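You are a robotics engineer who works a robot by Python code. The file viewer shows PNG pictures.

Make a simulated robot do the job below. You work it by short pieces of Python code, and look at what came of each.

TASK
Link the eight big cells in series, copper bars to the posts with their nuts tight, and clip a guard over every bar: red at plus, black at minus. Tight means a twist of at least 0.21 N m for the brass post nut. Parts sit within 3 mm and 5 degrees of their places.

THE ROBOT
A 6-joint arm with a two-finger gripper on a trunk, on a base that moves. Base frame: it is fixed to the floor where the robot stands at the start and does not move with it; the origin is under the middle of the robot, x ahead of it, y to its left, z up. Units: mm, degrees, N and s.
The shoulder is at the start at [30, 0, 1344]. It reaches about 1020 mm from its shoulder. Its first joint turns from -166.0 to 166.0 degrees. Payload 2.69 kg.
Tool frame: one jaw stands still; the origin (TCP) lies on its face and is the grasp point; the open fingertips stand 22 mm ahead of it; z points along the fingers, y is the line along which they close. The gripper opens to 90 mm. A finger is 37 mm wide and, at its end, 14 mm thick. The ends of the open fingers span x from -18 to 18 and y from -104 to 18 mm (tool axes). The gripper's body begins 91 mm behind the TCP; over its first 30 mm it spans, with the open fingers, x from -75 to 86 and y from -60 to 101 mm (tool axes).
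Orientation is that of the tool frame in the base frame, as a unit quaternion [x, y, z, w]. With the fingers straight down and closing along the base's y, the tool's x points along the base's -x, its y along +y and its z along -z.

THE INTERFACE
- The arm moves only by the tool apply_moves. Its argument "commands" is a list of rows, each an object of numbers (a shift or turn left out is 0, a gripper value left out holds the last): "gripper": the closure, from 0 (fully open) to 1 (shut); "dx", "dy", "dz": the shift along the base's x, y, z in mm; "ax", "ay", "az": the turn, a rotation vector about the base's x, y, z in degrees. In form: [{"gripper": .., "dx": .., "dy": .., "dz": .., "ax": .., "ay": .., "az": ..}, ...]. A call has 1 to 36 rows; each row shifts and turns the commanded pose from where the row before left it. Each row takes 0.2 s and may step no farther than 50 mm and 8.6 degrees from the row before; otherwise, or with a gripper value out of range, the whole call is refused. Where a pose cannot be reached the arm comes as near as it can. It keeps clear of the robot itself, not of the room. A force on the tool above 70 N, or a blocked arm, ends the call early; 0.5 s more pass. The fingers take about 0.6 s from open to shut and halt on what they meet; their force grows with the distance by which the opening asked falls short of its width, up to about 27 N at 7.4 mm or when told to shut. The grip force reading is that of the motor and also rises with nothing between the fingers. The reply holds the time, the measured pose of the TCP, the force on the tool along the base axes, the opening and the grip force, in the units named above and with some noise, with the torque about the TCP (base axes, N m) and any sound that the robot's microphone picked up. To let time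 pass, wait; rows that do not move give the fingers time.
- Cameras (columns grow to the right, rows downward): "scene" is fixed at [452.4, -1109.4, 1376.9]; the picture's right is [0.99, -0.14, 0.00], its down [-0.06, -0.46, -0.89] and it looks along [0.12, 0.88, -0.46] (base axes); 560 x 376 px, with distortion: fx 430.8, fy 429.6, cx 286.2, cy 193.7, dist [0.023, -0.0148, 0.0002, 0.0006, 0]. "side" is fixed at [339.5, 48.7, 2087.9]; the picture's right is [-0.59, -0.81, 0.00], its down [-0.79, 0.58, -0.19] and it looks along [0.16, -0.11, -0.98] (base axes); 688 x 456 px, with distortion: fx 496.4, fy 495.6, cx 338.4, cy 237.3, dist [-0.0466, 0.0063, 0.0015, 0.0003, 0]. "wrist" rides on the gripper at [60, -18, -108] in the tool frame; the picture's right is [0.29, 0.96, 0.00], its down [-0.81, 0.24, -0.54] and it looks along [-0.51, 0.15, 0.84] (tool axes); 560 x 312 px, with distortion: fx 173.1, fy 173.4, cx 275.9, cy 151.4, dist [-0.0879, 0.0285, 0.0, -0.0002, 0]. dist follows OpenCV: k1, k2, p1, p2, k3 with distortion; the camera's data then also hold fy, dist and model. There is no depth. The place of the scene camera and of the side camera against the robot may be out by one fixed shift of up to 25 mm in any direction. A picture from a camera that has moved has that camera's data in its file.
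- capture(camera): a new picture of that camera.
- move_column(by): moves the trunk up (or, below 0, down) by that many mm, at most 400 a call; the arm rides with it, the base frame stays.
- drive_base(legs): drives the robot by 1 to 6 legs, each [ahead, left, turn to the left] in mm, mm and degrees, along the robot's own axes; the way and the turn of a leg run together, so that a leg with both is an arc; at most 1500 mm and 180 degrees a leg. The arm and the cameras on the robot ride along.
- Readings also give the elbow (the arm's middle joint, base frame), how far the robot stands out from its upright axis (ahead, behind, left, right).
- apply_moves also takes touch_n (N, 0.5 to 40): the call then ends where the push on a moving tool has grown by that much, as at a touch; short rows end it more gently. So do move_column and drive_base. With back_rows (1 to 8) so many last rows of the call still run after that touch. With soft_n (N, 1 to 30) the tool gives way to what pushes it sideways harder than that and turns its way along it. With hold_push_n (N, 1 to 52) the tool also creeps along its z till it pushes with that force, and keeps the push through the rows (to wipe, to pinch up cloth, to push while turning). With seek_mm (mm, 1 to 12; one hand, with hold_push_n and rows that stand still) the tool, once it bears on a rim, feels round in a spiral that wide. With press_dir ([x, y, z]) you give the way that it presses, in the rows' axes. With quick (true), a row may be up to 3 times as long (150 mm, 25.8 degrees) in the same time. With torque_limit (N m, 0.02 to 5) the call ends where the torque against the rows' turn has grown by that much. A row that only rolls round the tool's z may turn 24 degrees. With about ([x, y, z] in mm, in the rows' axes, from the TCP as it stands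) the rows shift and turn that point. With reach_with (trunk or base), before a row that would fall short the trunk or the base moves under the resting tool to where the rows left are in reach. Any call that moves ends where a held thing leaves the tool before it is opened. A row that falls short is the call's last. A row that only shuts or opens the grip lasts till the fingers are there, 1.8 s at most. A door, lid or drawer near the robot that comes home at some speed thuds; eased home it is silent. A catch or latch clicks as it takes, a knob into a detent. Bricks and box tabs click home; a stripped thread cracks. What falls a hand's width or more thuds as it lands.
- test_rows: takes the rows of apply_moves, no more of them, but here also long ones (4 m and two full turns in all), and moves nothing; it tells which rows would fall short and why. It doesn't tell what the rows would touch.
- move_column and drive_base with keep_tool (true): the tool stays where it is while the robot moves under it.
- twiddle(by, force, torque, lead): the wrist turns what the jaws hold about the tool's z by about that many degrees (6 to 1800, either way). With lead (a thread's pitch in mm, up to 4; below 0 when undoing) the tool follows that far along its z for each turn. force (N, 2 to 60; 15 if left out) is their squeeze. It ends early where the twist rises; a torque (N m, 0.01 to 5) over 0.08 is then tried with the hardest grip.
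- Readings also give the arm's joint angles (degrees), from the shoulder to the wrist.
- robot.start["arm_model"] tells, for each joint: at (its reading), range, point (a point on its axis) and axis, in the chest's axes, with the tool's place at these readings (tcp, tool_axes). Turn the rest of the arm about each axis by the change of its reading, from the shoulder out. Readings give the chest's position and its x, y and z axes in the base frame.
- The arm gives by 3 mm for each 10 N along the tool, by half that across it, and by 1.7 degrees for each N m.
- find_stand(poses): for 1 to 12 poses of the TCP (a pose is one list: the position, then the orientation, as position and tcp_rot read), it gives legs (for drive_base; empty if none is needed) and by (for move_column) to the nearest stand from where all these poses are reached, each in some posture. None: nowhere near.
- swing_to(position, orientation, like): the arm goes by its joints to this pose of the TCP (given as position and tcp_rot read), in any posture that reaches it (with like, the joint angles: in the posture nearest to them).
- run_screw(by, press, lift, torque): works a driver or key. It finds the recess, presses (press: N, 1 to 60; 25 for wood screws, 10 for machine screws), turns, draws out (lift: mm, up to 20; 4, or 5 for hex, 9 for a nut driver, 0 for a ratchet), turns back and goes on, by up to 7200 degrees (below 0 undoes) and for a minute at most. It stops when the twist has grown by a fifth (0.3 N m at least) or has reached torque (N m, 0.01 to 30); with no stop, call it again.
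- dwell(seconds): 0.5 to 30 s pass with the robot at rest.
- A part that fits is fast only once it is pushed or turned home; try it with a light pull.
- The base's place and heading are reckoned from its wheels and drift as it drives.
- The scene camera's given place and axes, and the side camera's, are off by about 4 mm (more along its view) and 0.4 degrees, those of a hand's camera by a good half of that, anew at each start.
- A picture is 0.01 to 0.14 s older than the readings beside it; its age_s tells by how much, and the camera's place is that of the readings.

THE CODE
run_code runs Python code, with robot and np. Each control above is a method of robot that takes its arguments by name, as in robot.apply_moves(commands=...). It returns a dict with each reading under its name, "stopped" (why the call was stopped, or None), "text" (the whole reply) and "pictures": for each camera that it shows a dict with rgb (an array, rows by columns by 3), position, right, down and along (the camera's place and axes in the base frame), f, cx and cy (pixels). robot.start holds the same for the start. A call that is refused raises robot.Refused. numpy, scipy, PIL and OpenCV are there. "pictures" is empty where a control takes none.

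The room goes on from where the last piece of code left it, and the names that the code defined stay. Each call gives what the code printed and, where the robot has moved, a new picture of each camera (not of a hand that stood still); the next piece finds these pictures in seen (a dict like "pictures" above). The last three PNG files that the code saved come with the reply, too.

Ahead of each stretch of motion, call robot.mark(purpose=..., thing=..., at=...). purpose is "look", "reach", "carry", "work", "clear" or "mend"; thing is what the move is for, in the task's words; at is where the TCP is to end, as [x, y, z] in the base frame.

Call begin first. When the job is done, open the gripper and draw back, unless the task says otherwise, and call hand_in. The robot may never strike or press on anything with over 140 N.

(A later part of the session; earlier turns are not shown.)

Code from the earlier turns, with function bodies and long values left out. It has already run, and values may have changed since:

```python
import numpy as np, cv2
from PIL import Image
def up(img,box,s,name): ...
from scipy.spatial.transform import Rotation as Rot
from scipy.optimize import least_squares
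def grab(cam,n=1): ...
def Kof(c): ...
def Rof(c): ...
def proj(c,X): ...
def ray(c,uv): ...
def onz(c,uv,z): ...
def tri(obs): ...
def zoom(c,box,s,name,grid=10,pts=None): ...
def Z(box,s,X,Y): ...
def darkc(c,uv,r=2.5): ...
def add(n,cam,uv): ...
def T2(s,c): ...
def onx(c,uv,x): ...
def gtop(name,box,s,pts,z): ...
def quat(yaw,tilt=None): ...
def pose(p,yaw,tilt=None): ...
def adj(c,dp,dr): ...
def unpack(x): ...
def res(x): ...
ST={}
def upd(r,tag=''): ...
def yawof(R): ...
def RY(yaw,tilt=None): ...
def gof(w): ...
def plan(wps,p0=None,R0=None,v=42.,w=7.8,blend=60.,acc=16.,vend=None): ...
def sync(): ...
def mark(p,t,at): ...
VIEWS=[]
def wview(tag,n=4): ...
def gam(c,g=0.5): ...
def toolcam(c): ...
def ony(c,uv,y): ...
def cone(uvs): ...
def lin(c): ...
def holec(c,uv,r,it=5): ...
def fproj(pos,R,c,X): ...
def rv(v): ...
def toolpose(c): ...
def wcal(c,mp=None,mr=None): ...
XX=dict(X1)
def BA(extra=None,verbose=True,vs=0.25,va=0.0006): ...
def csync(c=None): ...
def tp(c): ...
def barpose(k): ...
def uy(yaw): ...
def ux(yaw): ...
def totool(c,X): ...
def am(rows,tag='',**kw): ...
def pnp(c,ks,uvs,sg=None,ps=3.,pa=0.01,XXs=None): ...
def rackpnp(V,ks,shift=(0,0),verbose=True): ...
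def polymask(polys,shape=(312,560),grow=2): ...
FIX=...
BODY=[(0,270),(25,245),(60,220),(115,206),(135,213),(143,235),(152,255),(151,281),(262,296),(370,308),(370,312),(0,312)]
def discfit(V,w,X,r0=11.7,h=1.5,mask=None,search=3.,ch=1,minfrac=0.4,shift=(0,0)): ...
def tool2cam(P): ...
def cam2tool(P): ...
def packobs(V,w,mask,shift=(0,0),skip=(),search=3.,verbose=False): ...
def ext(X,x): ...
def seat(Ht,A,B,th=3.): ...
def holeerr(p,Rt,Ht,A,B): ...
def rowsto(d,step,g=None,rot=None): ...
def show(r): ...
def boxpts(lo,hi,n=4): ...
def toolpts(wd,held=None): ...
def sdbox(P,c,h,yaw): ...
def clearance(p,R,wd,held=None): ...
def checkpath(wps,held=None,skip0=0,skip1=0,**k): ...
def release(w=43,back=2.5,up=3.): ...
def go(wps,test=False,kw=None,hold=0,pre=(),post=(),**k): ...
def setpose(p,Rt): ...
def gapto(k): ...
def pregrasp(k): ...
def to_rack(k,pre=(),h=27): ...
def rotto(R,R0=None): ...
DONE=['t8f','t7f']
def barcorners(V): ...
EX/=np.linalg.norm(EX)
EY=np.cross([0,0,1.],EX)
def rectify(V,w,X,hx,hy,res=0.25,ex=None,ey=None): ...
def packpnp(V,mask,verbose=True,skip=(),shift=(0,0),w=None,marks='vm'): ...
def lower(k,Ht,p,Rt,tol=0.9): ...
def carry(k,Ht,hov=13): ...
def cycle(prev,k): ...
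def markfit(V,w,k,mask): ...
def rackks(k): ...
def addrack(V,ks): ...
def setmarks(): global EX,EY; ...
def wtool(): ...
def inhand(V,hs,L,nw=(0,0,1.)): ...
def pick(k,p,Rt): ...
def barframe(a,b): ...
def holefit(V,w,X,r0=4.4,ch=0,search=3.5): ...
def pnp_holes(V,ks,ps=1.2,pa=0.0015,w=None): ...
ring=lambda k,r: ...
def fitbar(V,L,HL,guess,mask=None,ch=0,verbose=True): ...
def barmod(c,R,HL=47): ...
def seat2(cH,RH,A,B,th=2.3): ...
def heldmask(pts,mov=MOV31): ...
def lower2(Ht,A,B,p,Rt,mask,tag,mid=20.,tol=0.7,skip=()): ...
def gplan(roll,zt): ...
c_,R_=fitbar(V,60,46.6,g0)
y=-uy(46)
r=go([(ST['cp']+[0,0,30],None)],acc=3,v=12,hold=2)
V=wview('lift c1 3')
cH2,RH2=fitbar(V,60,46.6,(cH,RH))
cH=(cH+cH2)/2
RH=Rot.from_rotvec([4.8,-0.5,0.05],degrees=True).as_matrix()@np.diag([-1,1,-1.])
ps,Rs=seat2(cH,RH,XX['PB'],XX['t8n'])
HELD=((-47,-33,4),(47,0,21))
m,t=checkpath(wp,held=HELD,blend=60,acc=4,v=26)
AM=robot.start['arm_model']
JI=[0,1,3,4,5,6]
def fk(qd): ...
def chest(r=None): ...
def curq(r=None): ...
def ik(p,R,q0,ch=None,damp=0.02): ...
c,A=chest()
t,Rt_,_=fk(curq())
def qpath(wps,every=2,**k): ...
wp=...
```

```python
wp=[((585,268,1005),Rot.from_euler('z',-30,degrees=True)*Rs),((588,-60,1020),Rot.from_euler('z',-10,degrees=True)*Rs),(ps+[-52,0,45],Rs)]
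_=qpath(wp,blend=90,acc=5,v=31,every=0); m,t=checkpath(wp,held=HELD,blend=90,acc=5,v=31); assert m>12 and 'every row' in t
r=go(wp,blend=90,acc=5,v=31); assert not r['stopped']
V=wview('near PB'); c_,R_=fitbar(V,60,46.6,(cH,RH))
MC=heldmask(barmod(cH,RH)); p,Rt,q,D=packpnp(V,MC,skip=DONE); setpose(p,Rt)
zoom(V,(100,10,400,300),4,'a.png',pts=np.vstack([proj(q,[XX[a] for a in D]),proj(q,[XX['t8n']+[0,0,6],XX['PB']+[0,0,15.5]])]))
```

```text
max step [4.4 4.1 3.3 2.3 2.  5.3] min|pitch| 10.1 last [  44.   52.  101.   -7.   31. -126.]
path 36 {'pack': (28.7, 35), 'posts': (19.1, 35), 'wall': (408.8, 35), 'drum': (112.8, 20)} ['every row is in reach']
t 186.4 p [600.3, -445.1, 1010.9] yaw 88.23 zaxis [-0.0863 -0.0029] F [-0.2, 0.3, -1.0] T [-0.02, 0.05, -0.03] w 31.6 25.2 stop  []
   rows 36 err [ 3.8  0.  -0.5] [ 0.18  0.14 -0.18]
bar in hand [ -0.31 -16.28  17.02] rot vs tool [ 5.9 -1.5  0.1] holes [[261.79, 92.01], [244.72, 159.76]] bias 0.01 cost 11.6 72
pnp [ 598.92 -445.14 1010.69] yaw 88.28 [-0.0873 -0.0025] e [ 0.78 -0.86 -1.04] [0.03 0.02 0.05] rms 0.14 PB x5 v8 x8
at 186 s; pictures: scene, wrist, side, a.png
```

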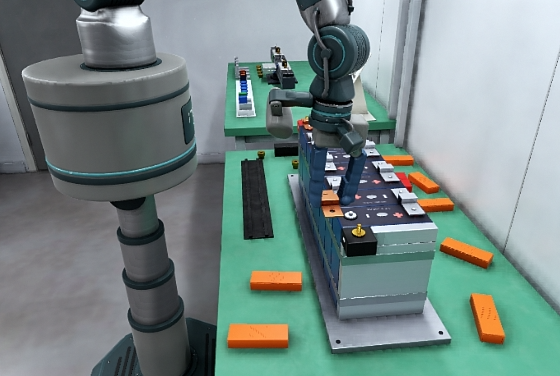

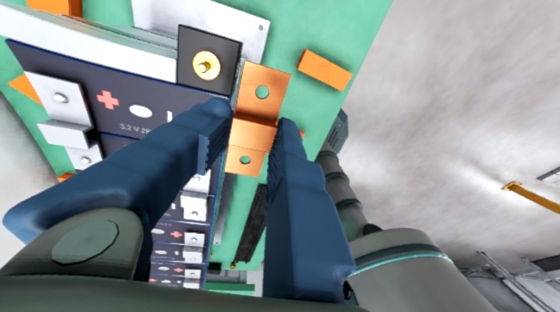

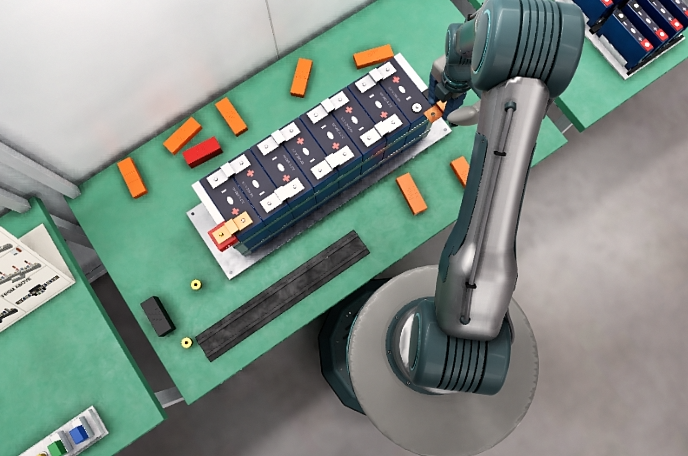

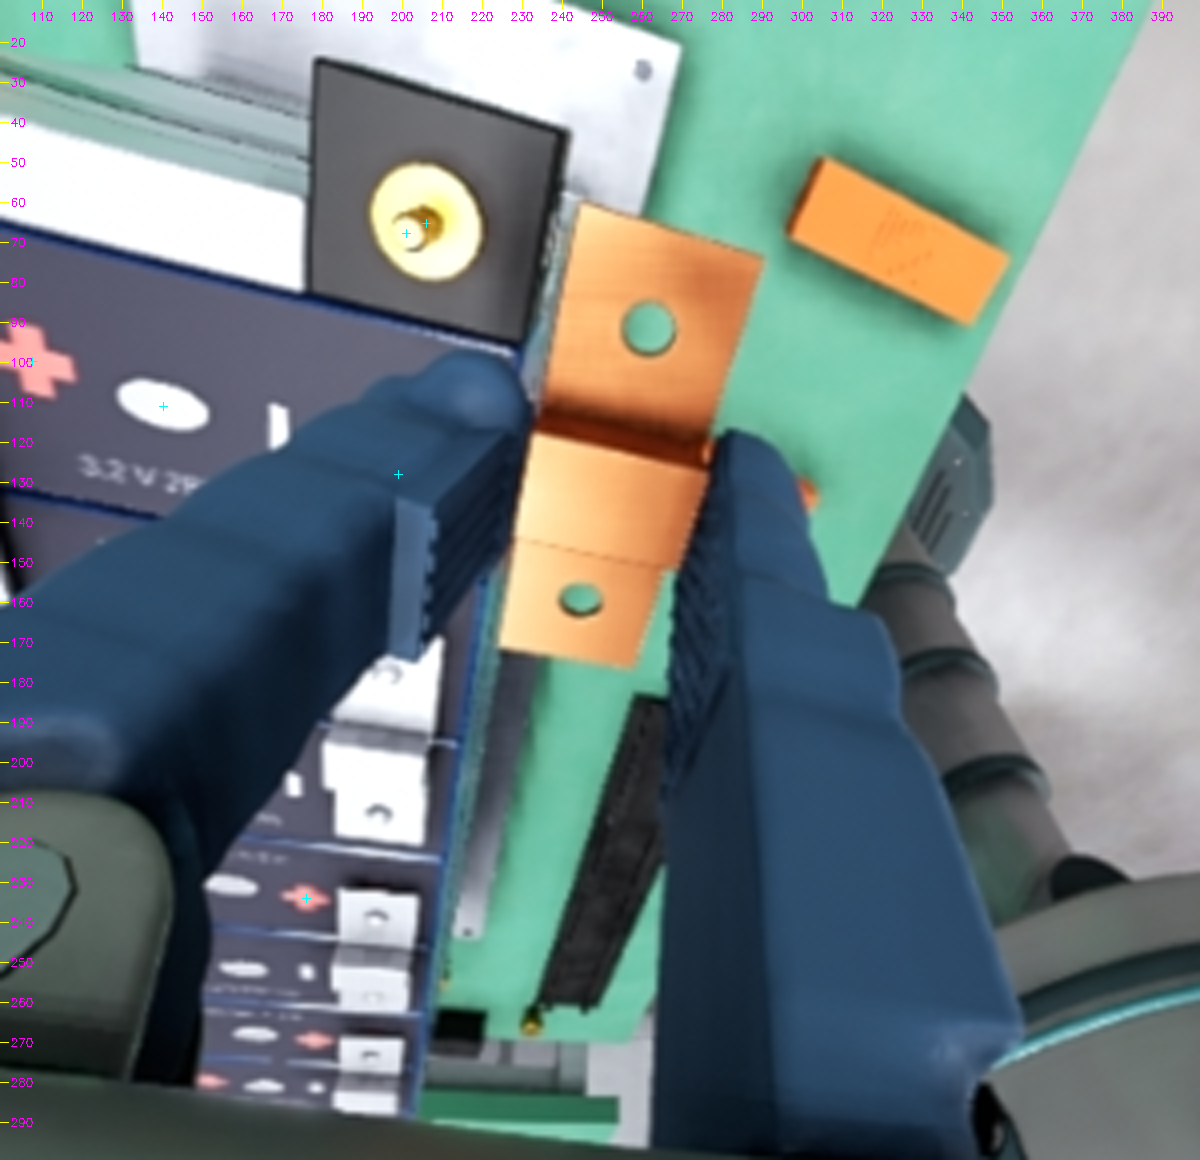

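```python
VnPB=V; qnPB=q
r=go([(ps+[-8,0,36],Rs),(ps+[-0.5,0,20.5],Rs)],blend=15,acc=6,v=25); assert not r['stopped']
V=wview('hover c1 3'); p,Rt,q,D=packpnp(V,MC,skip=DONE); setpose(p,Rt)
Ht=np.array([cH+RH@[-30,0,0],cH+RH@[30,0,0]]); e=holeerr(p,Rt,Ht,XX['PB'],XX['t8n'])
corn=onz(qnPB,[Z((100,10),4,*u) for u in[(316,59),(567,131),(306,291)]],943.5); print((corn-XX['PB'])@np.c_[EX,EY])
zoom(V,(150,0,370,250),5,'a.png',pts=np.vstack([proj(q,[XX[a] for a in D]),proj(q,[XX['t8n']+[0,0,6],XX['PB']+[0,0,15.5]]),proj(q,corn)]))
zoom(V,(245,75,280,110),20,'b.png',grid=5,pts=proj(q,[XX['PB']+[0,0,15.5]]))
C=grab('scene',6); zoom(C,(330,185,390,250),14,'c.png')
```

```text
t 188.1 p [648.4, -445.6, 986.4] yaw 88.80 zaxis [-0.082  -0.0048] F [0.6, 0.3, -1.1] T [0.0, 0.01, -0.02] w 31.6 25.6 stop  []
   rows 7 err [ 0.4 -0.5 -0.5] [ 0.12 -0.11  0.4 ]
pnp [ 647.55 -445.41  986.3 ] yaw 88.77 [-0.0803 -0.003 ] e [-0.24  0.82 -0.21] [ 0.   -0.02  0.04] rms 0.07 v5 v6 m6 x7 x8
holes - pegs [[-0.69, -0.12, 22.14], [-1.07, -0.11, 22.38]]
[[ 24.85018151 -24.96575085]
 [-26.19895048 -25.73109373]
 [ 26.02435877  22.13937984]]
at 188 s; pictures: scene, wrist, side, a.png, b.png, c.png
```

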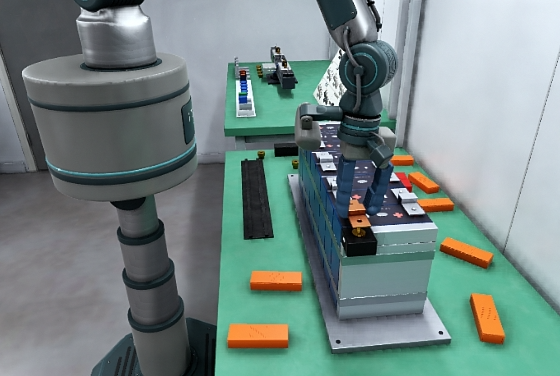

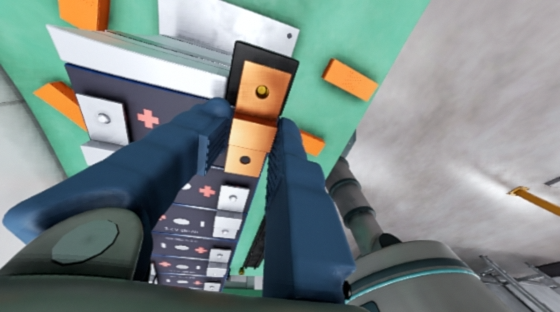

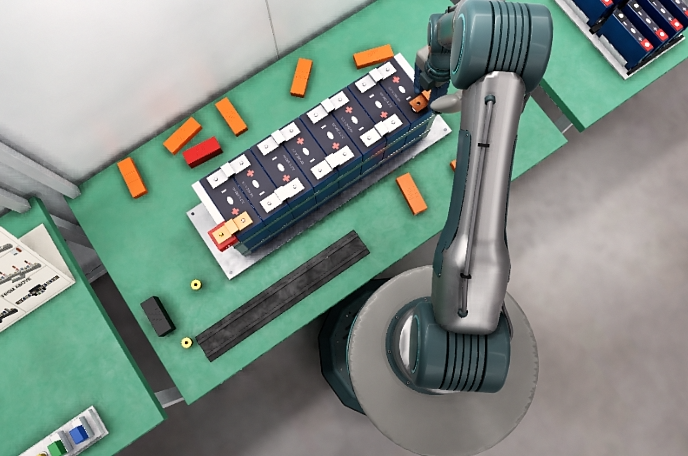

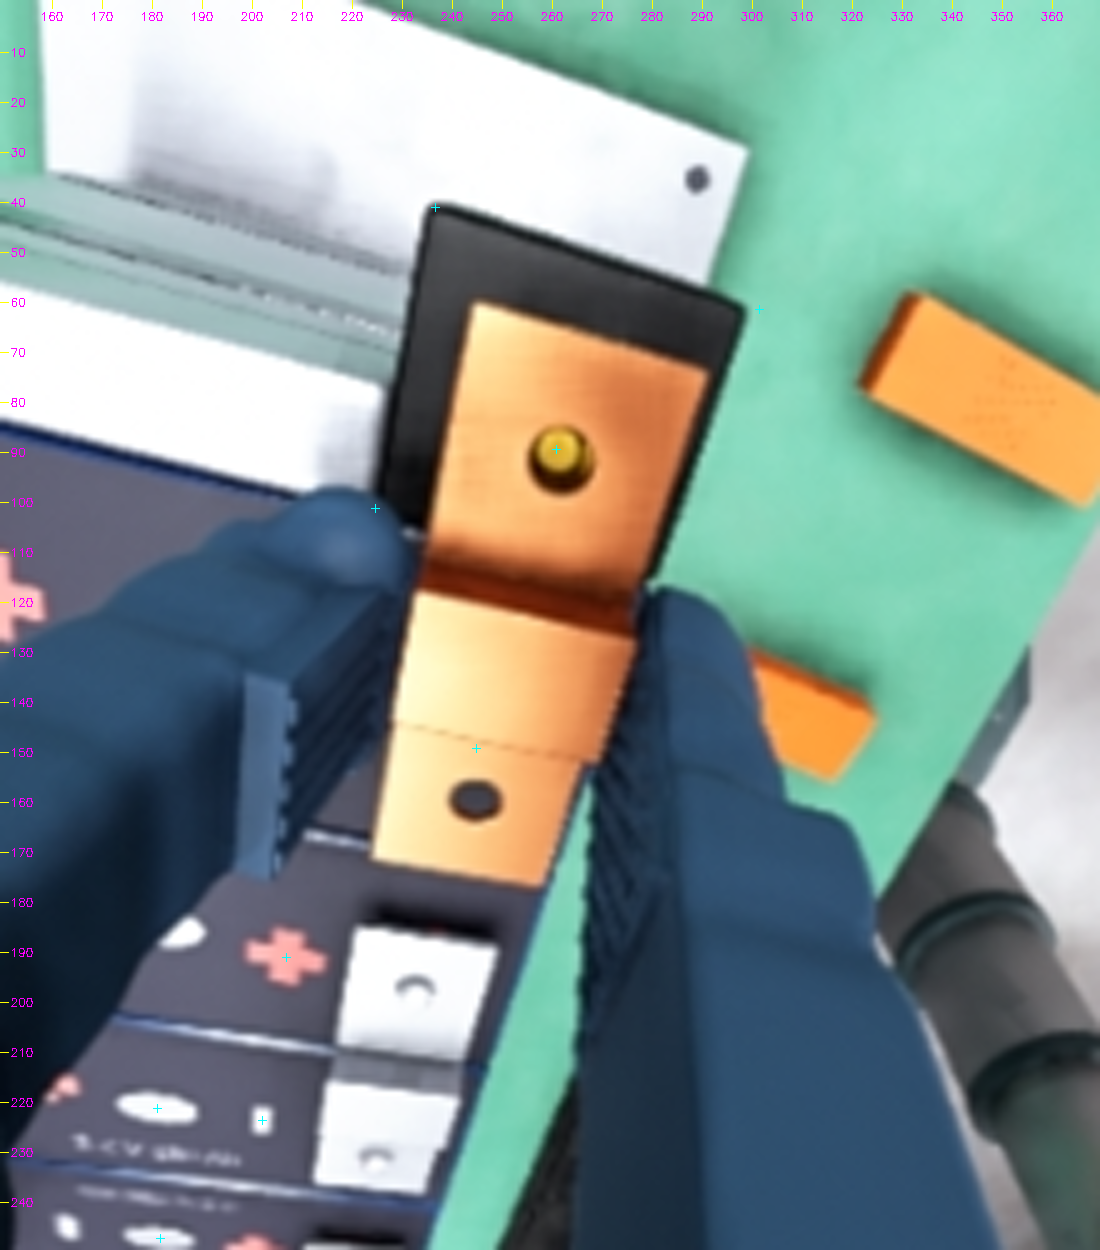

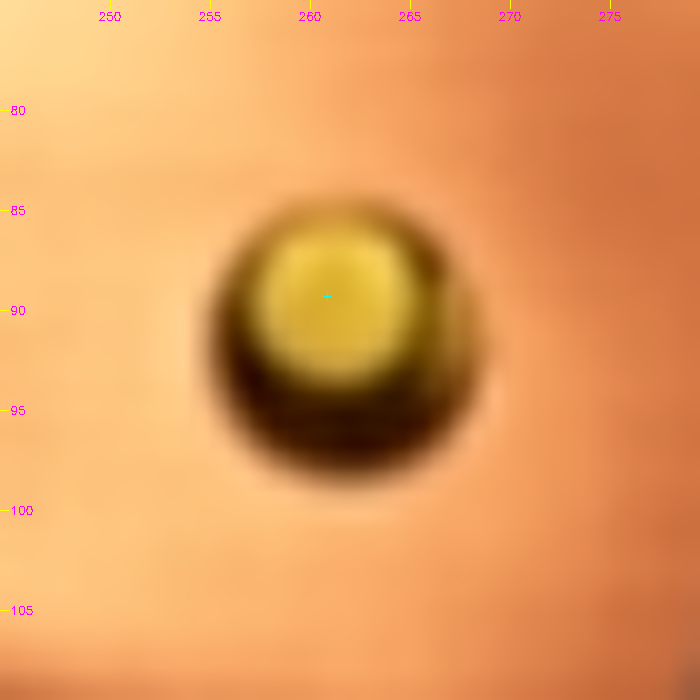

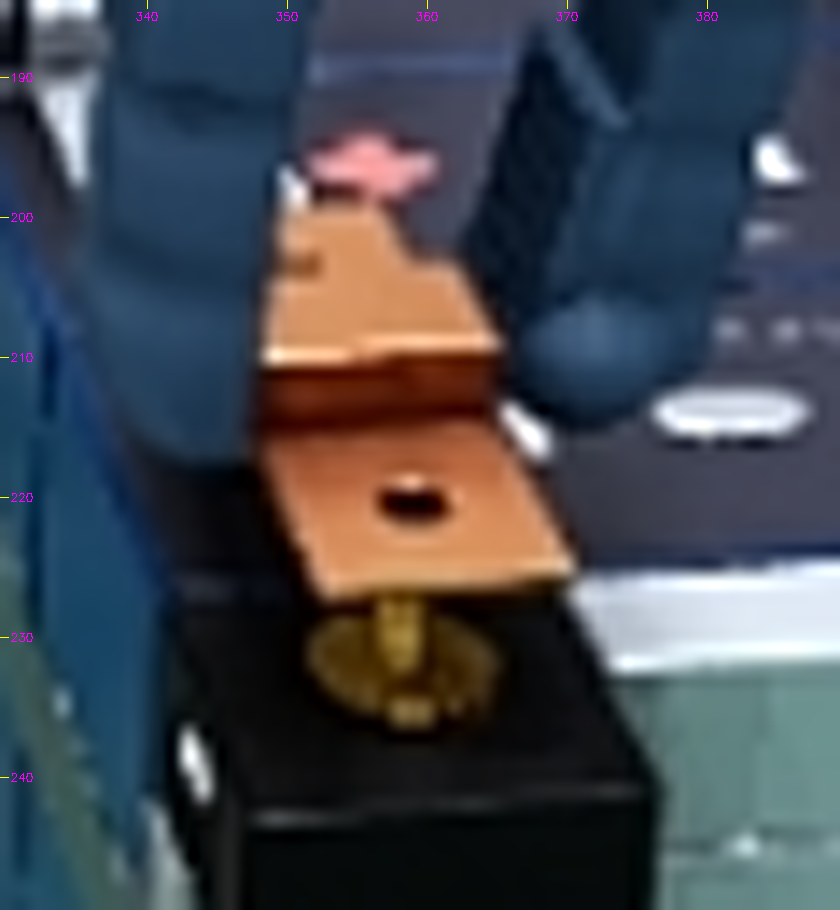

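```python
r=am(rowsto([0.6,0.2,-2],3,rot=[0,0,-0.3])+rowsto([0,0,-5],1.25)+rowsto([0,0,-14.6],1.7),touch_n=4.)
V=wview('seat c1'); p,Rt,q,D=packpnp(V,MC,skip=DONE); e=holeerr(p,Rt,Ht,XX['PB'],XX['t8n']); setpose(p,Rt)
zoom(V,(190,40,330,200),6,'a.png',pts=proj(q,[XX['t8n']+[0,0,6],XX['PB']+[0,0,15.5]]))
C=grab('scene',6); zoom(C,(330,185,390,250),14,'c.png')
```

```text
t 191.3 p [649.2, -445.0, 966.0] yaw 88.31 zaxis [-0.0834 -0.003 ] F [0.1, 0.6, 1.0] T [-0.05, 0.01, 0.01] w 31.6 25.6 stop  []
   cam tool [ 646.52 -446.2   965.83] yaw 88.28 [-0.0828 -0.003 ]
pnp [ 648.49 -446.05  966.59] yaw 88.29 [-0.0826 -0.0028] e [1.97 0.15 0.76] [ 0.01 -0.01  0.  ] rms 0.06 v6 m6 x7
holes - pegs [[-0.04, -0.89, 2.41], [0.08, -0.89, 2.62]]
at 191 s; pictures: scene, wrist, side, a.png, c.png
```

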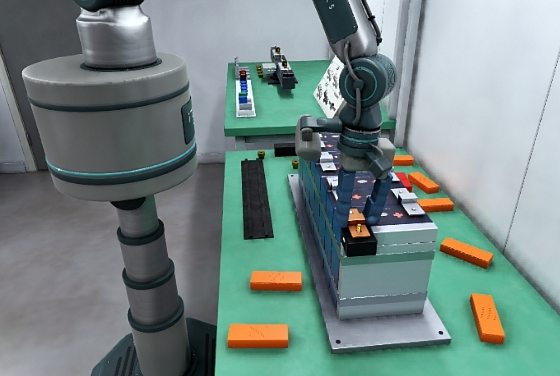

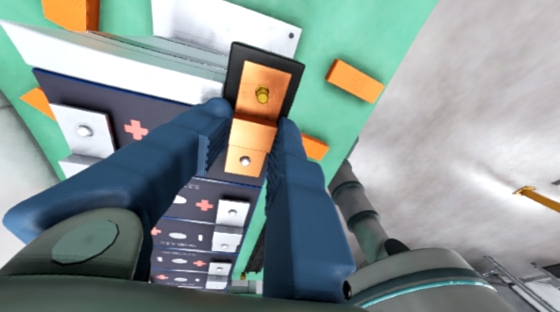

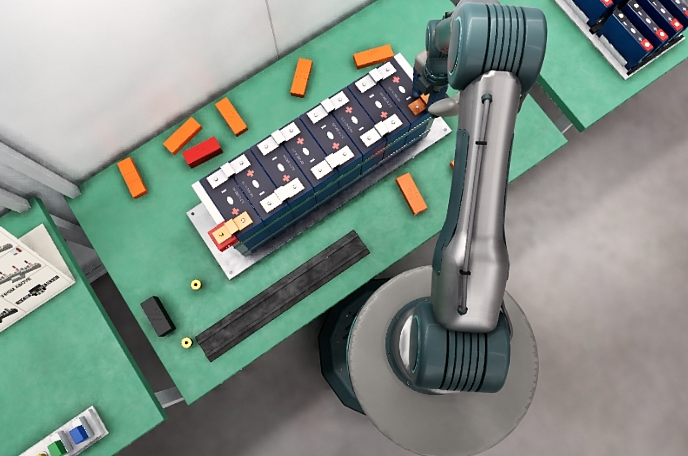

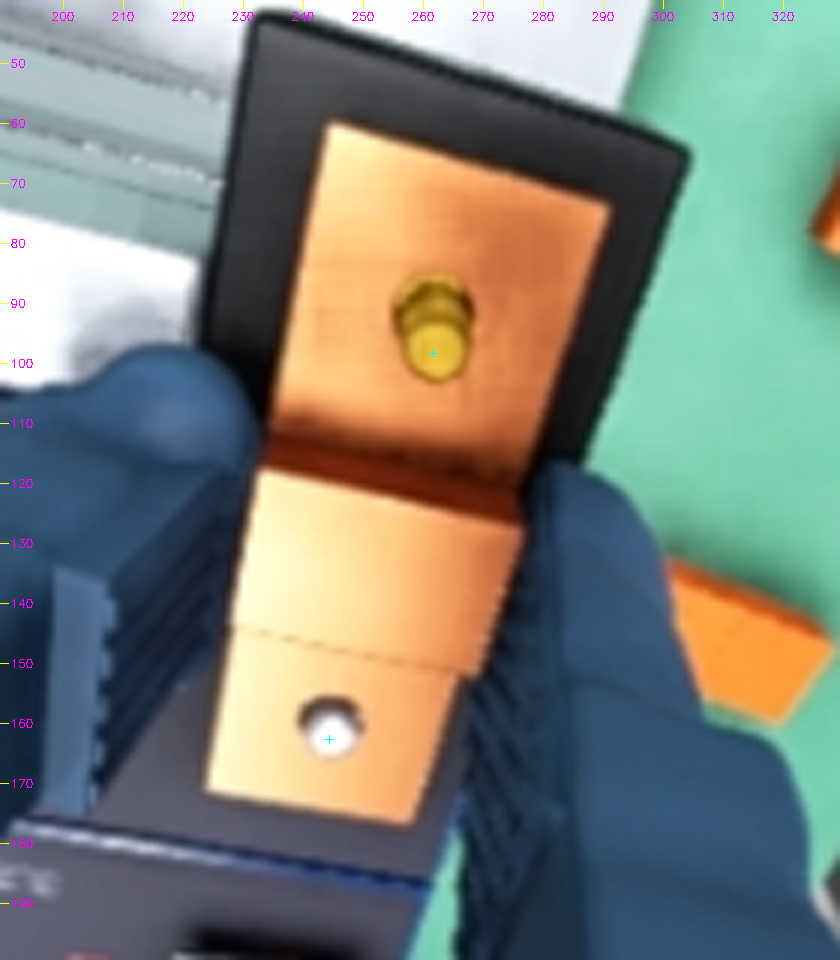

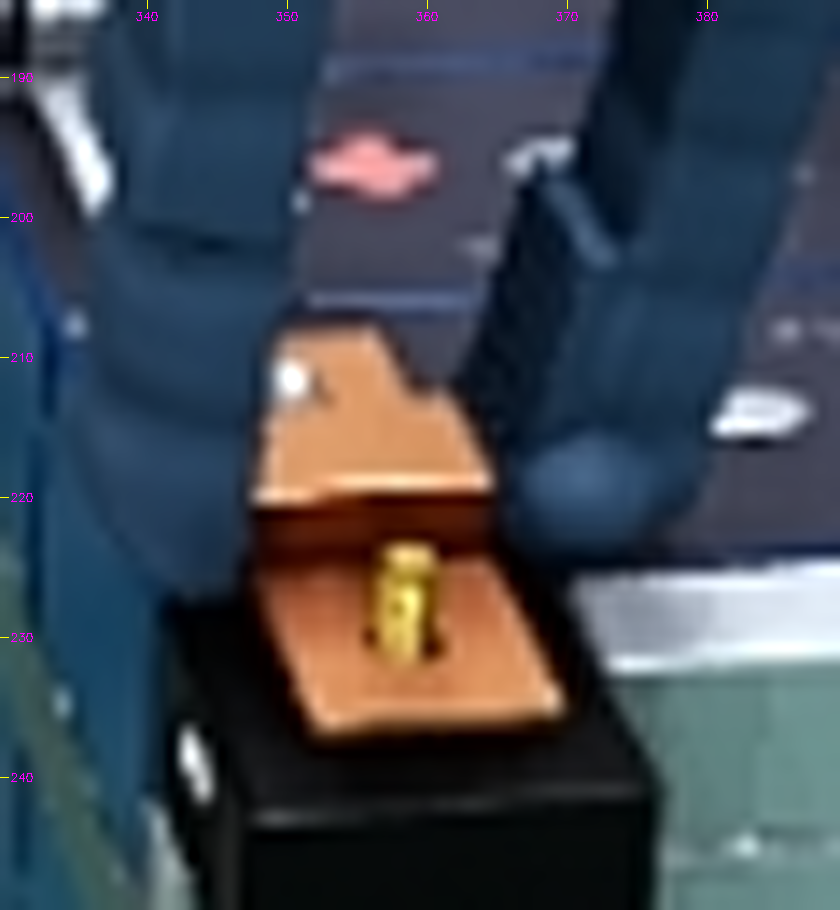

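```python
DONE.extend(['t8n','PB']); pseat,Rseat=p.copy(),Rt.copy()
sv={k:XX[k].copy() for k in('c1n','c1f','PR','PB')}
BA(extra=ext,vs=0.7,va=0.001,verbose=False)
for k in ['t1n','t8f','PR','PB','n1','n2','p1n']: print(k,XX[k].round(2))
setmarks(); XX['PR']=XX['t1n']+60*EY; XX['PB']=XX['t8n']-60*EY
def circ(c,r,z,n=40): th=np.linspace(0,2*np.pi,n,endpoint=False); return np.c_[c[0]+r*np.cos(th),c[1]+r*np.sin(th),np.full(n,z)]
def dots(o,box,s,uv,col=(255,0,255)):
    for u in uv: cv2.circle(o,(int(round((u[0]-box[0]+.5)*s)),int(round((u[1]-box[1]+.5)*s))),1,col,-1)
    return o
ims=[]
for tag,k in (('down c1 3','n2'),('pre c1 3','n2'),('down c2','n1')):
    V_=[v for v in VIEWS if v['tag']==tag][0]; w=wcal(V_); f=holefit(V_,w,XX[k],r0=4.2); c=onz(w,f['uv'],XX[k][2])[0]
    f2=discfit(V_,w,c,r0=13.3,h=0,ch=0); print(f2['b'],f2['uv']-f['uv'])
    b=(int(f['uv'][0]-26),int(f['uv'][1]-36),int(f['uv'][0]-26)+50,int(f['uv'][1]-36)+54); o=zoom(gam(V_,0.6),b,11,None,grid=0)
    for r_,dz in((13.3,0),(13.3,-13),(9.5,-25)): dots(o,b,11,proj(w,circ(c,r_,c[2]+dz)))
    ims.append(o)
Image.fromarray(np.hstack(ims)).save('a.png')
```

```text
cost 49.7 mount [0.41 2.5  1.58] [0.47 0.34 0.89] [-0.12  0.03  0.02] shift [ -3.1  14.8 -12.3]
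   side 39 rms 0.07 max 0.29
   scene 38 rms 0.11 max 0.43
   over b7 high 18 rms 0.08 max 0.31
   afterdrive 17 rms 0.12 max 0.27
   pre b7 13 rms 0.07 max 0.18
   pack 1 12 rms 0.08 max 0.26
   down b7 8 rms 0.06 max 0.12
   down b7 2 8 rms 0.06 max 0.14
   down b7 3 8 rms 0.04 max 0.11
   grip b7 8 rms 0.05 max 0.11
   pre b4 7 rms 0.05 max 0.1
   pre b3 7 rms 0.08 max 0.23
   pre b2 5 rms 0.07 max 0.19
   hover b5 5 rms 0.05 max 0.1
   hover b4 4 rms 0.07 max 0.14
   hover b2 3 rms 0.03 max 0.06
   pre c2 4 rms 0.07 max 0.17
   pre c1 1 rms 0.02 max 0.02
   pre c1 3 3 rms 0.04 max 0.08
t1n [679.57  87.87 946.  ]
t8f [ 786.91 -418.93  946.05]
PR [681.45 147.78 945.56]
PB [ 662.55 -475.12  946.83]
n1 [558.2  399.66 747.9 ]
n2 [671.99 295.46 747.6 ]
p1n [644.74 201.64 737.98]
-0.04345909189575633 [ 0.37708551 -0.88028558]
0.3480725844299122 [ 0.14812655 -0.20017704]
0.3240808798429316 [-0.2570408  -0.04794015]
at 191 s; pictures: a.png
```

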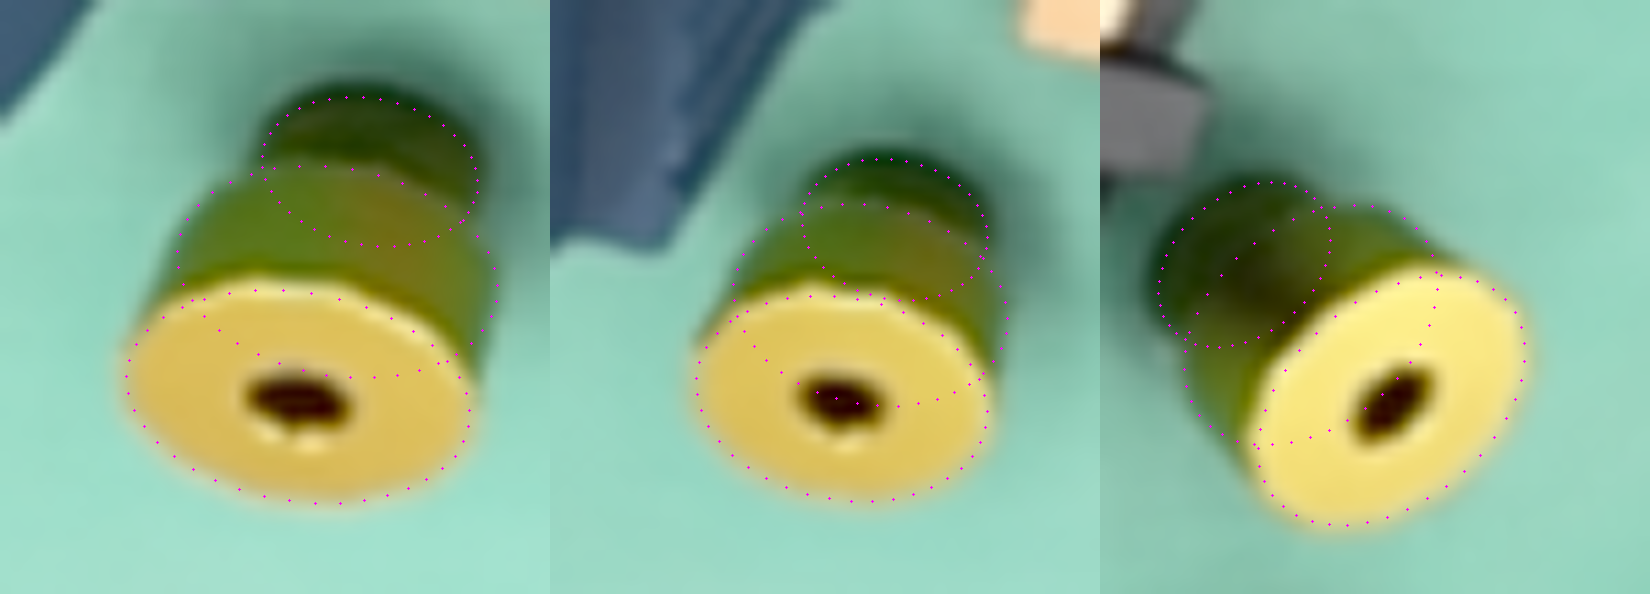

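```python
NUTR=13.6
setpose(pseat,Rseat)
mark('clear','copper bar',ST['cp']+[-3,0,3]); am(release(w=41))
def nutgrasp(k,yaw,depth=4.5,cl=2.5):
    return XX[k]+(NUTR-0.4+cl)*uy(yaw)+[0,0,6.3-depth]
pg=nutgrasp('n2',43); p0=ST['cp'].copy()
wp=[(p0+[-3,0,70],None),((630,-60,1060),RY(70)),(pg+[-15,5,290],RY(45)),(pg+[0,0,110],RY(43)),(pg+[0,0,32],RY(43))]; bl=[45,150,110,40]
_=qpath(wp,blend=bl,every=0); m,t=checkpath(wp,skip0=3,blend=bl); assert m>10 and 'every row' in t
mark('reach','brass post nut',pg); go(wp,blend=bl)
V=wview('pre n2'); w=wcal(V)
def nutfit(V,w,X,ch=0):
    f=holefit(V,w,X,r0=4.2,search=5); c=onz(w,f['uv'],X[2])[0]; f=holefit(V,w,c,r0=4.2,search=1.5); c=onz(w,f['uv'],X[2])[0]
    f2=discfit(V,w,c,r0=NUTR,h=0,ch=ch,mask=polymask([FIX,BODY])); c2=onz(w,f2['uv'],X[2])[0]
    print('nut hole',c.round(2),round(f['b'],2),'rim',c2.round(2),round(f2['b'],2),round(f2['inl'],2)); return (c+c2)/2,f2
c,f2=nutfit(V,w,XX['n2']); p,Rt=toolpose(V); print(((c-p)@Rt).round(2))
zoom(gam(V,0.7),(170,30,370,200),6,'a.png',pts=f2['Q'][::3])
C=grab('scene',6); zoom(C,(330,185,390,250),14,'c.png')
```

```text
t 192.8 p [646.3, -445.4, 967.9] yaw 88.31 zaxis [-0.0848 -0.0016] F [0.5, -0.3, -0.2] T [0.01, 0.01, 0.04] w 41.8 0.1 stop  []
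   cam tool [ 645.2  -445.29  967.91] yaw 88.23 [-0.0817 -0.0011]
max step [5.8 5.4 6.  0.8 3.4 8.5] min|pitch| 15.5 last [-40.  83.  76.  -1.  21.  -2.]
path 27 {'pack': (59.6, 3), 'posts': (53.0, 18), 'wall': (367.4, 3), 'drum': (151.5, 10)} ['every row is in reach']
t 199.4 p [662.2, 306.6, 781.9] yaw 43.33 zaxis [-0.0041 -0.0059] F [0.1, -0.4, 0.6] T [0.02, 0.02, 0.0] w 41.8 0.1 stop  []
   rows 27 err [ 0.9 -0.3  0.5] [-0.34  0.24  0.33]
nut hole [672.09 294.68 747.6 ] 0.02 rim [672.07 294.54 747.6 ] -0.31 0.73
[ -0.38 -15.41  33.76]
at 199 s; pictures: scene, wrist, side, a.png, c.png
```

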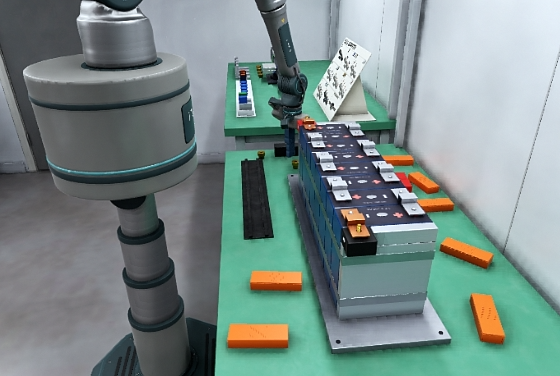

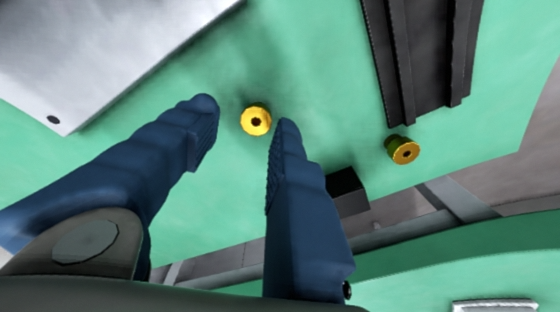

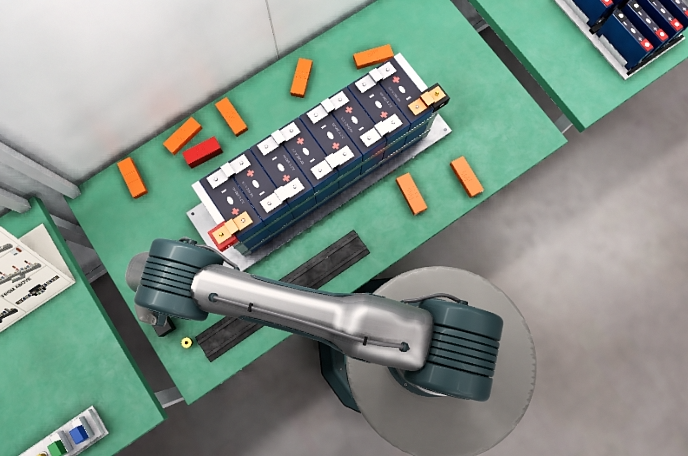

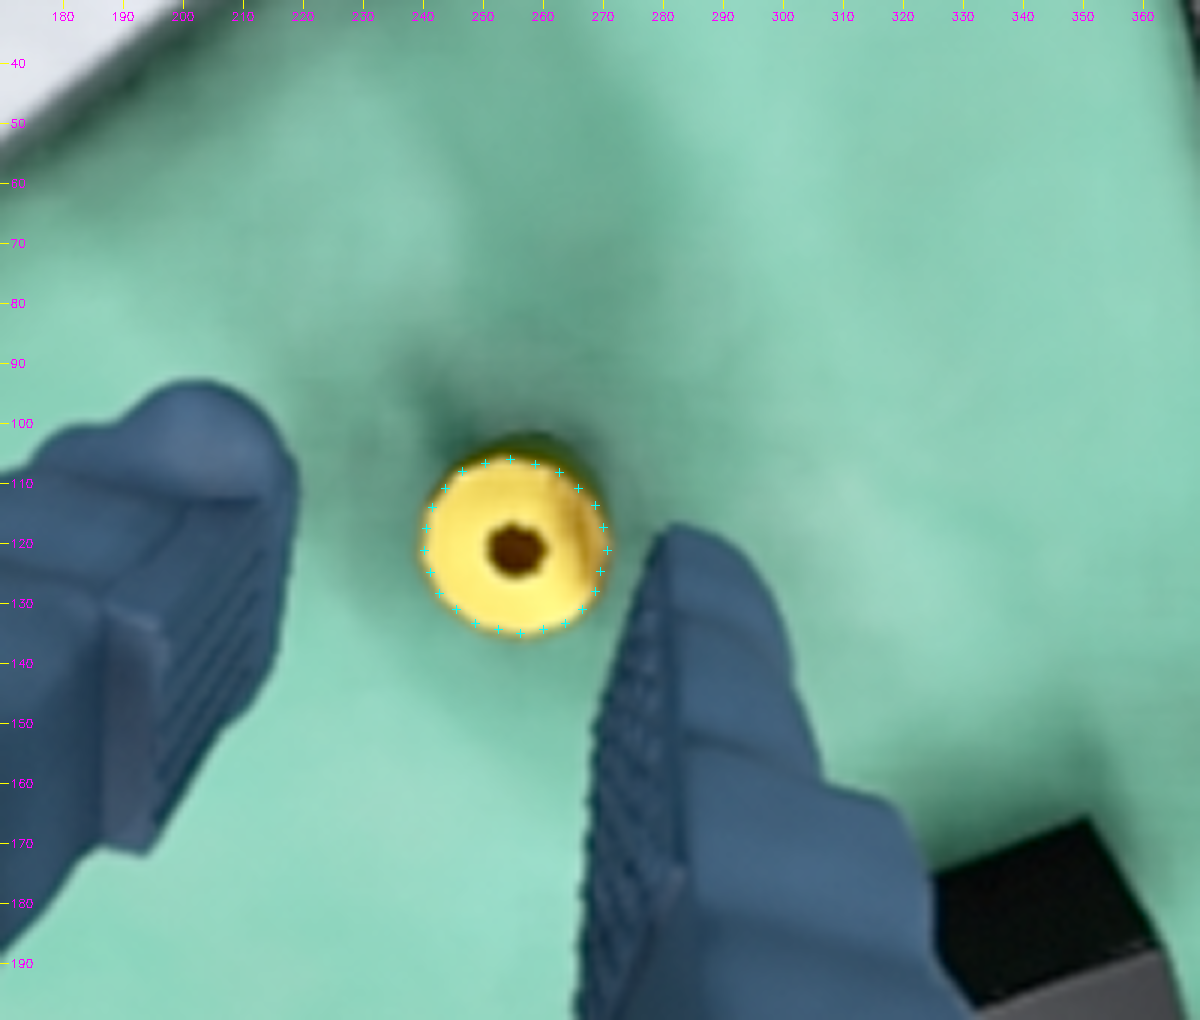

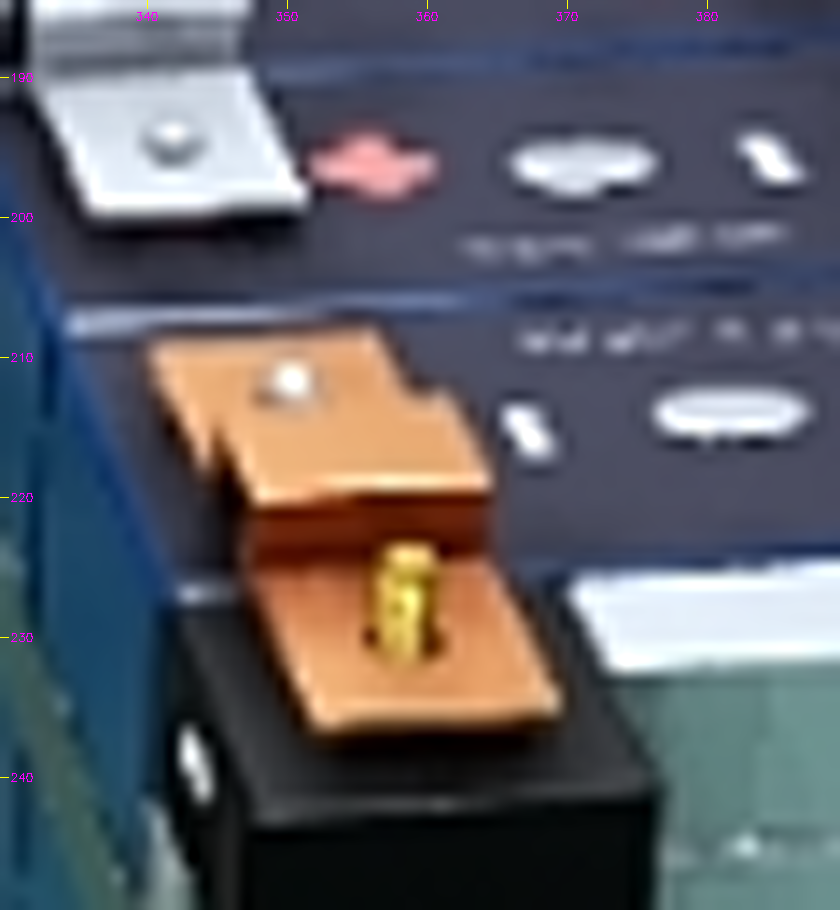

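```python
def nutpick(V,c,yaw,tag):
    p,Rt=toolpose(V); setpose(p,Rt); pg=c+(NUTR-0.4+2.3)*uy(yaw)+[0,0,6.3-4.5]; d=pg-p
    rot=rotto(RY(yaw)); rot=np.where(np.abs(rot)>0.25,rot,0)
    r=am(rowsto([d[0],d[1],-5],6,rot=rot)+rowsto([0,0,d[2]+5],5),touch_n=4); assert not r['stopped']
    V1=wview('down '+tag); p,Rt=toolpose(V1); c1,f=nutfit(V1,wcal(V1),c); t=(c1-p)@Rt; print('nut in tool',t.round(2))
    y=-uy(yaw)*max(0,-t[1]-13.3-0.4)
    r=am([dict(gripper=gof(33),dx=y[0]*.6,dy=y[1]*.6),dict(gripper=gof(28),dx=y[0]*.4,dy=y[1]*.4),dict(gripper=gof(16)),dict(gripper=gof(16))])
    V2=wview('grip '+tag); p,Rt=toolpose(V2); c2,f=nutfit(V2,wcal(V2),c1); t=(c2-p)@Rt; print('nut in tool',t.round(2),'axis',(Rt.T@[0,0,1]).round(4))
    zoom(gam(V2,0.7),(190,70,330,200),7,'a.png',pts=f['Q'][::3])
    return t,Rt.T@[0,0,1.],f
NT,NA,fN=nutpick(V,c,43,'n2')
```

```text
t 201.3 p [662.0, 307.8, 750.7] yaw 42.71 zaxis [0.0011 0.0026] F [-0.2, -0.1, 1.3] T [0.0, -0.02, 0.01] w 41.8 0.0 stop  []
   cam tool [661.07 307.41 751.34] yaw 42.79 [ 0.0052 -0.0005]
nut hole [672.81 296.6  747.6 ] 0.04 rim [672.6  296.38 747.6 ] 0.06 0.73
nut in tool [ -1.11 -15.9    3.81]
t 202.7 p [663.9, 306.0, 749.4] yaw 42.71 zaxis [0.0011 0.0026] F [0.5, -0.2, 1.3] T [-0.03, -0.02, -0.01] w 26.6 25.9 stop  ['mean force: [1.06, -0.45, 1.62]']
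   cam tool [662.28 305.93 750.14] yaw 42.82 [ 0.002  -0.0005]
nut hole [671.53 296.52 747.6 ] 0.03 rim [671.3  296.34 747.6 ] -0.16 0.66
nut in tool [ -0.23 -13.17   2.56] axis [-0.0011 -0.0017 -1.    ]
at 203 s; pictures: scene, wrist, side, a.png
```

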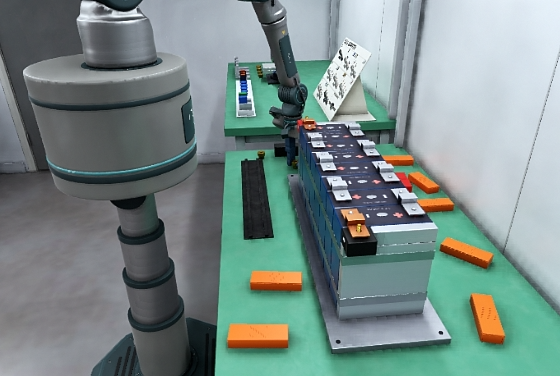

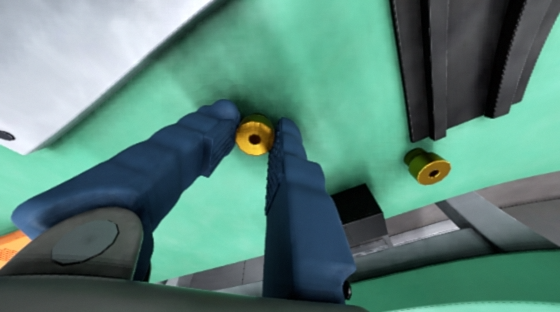

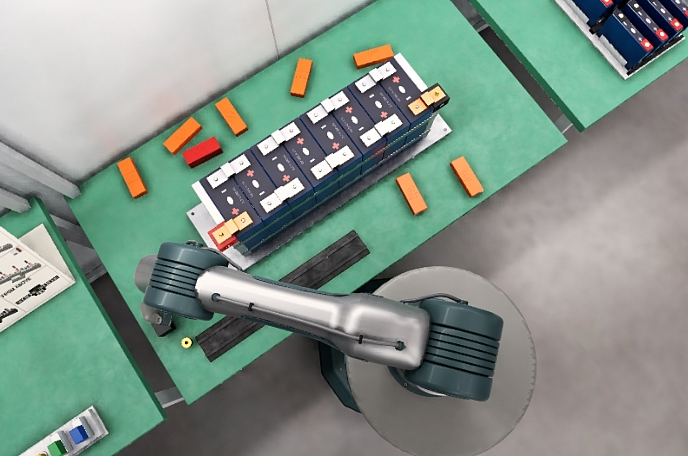

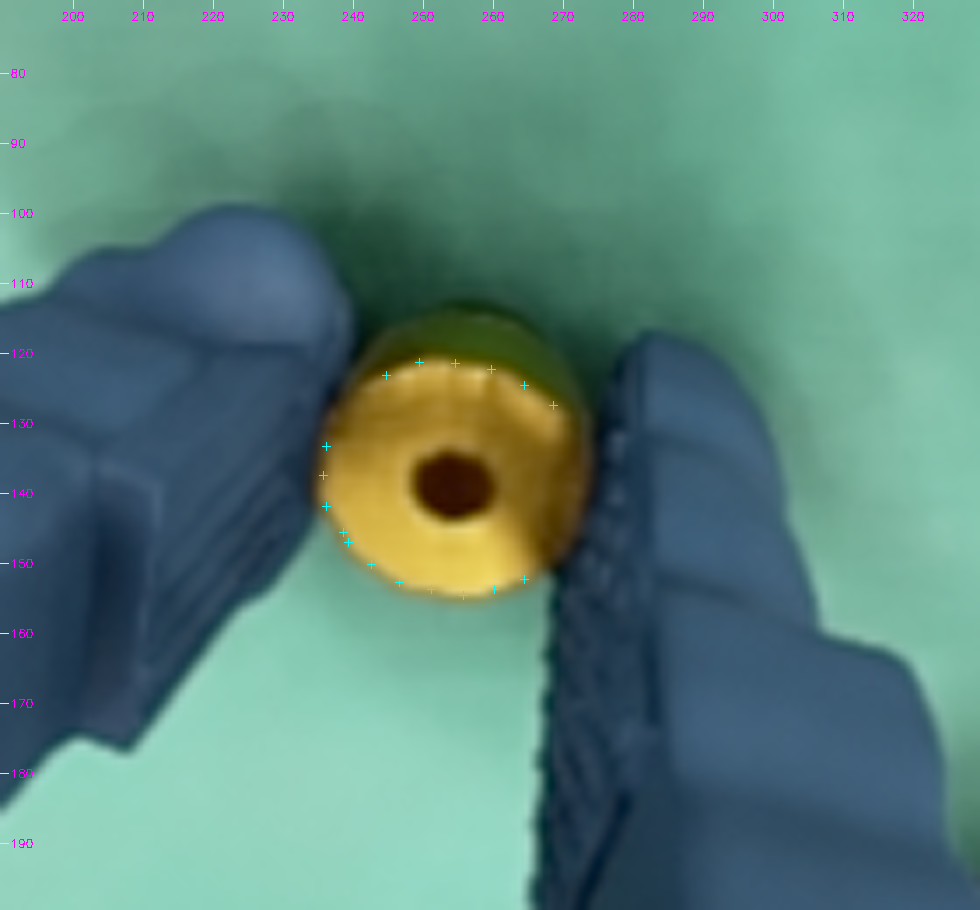

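```python
NT=np.array([-0.15,-13.17,2.3]); NH=25.5
def nutpose(post,yaw,ztop):
    R=RY(yaw); return np.r_[XX[post][:2],ztop]-R.apply(NT),R
ps,Rs=nutpose('PR',43,961.5+NH); p0=ST['cp'].copy()
wp=[(p0+[0,0,305],None),(ps+[0,0,75],Rs),(ps+[0,0,26],Rs)]; bl=[70,45]
NBOX=((-14,-27,2),(14,0,28))
_=qpath(wp,blend=bl,every=0,acc=8,v=36); m,t=checkpath(wp,held=NBOX,skip1=3,blend=bl,acc=8,v=36); assert m>10 and 'every row' in t
mark('carry','brass post nut',ps); r=go(wp,blend=bl,acc=8,v=36); assert not r['stopped']
V=wview('hover n2'); w=wcal(V)
print(holefit(V,wtool(),NT,r0=4.2)['uv'],proj(wtool(),NT))
cbR,RbR=barframe(XX['t1n']+[0,0,2.5],XX['PR']+[0,0,2.5])
zoom(V,(100,0,400,240),4.5,'a.png',pts=proj(w,barmod(cbR,RbR)+[XX['t1n']+[0,0,6],XX['PR']+[0,0,15.5],XX['PR']+[0,0,2.5],XX['x1'],XX['v1']]))
```

```text
max step [3.2 4.4 3.7 0.1 2.2 3.3] min|pitch| 20.1 last [-26.  48. 111.  -0.  22. -17.]
path 18 {'pack': (61.3, 14), 'posts': (49.3, 14), 'wall': (355.0, 14), 'drum': (256.4, 14)} ['every row is in reach']
t 206.6 p [673.8, 158.5, 1016.4] yaw 42.71 zaxis [0. 0.] F [0.3, -0.4, -1.2] T [0.0, -0.01, -0.03] w 26.6 25.5 stop  []
   rows 18 err [1.6 1.1 1.1] [ 0.    0.   -0.29]
[254.24438634 139.10747942] [[254.27786489 139.02899264]]
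at 207 s; pictures: scene, wrist, side, a.png
```

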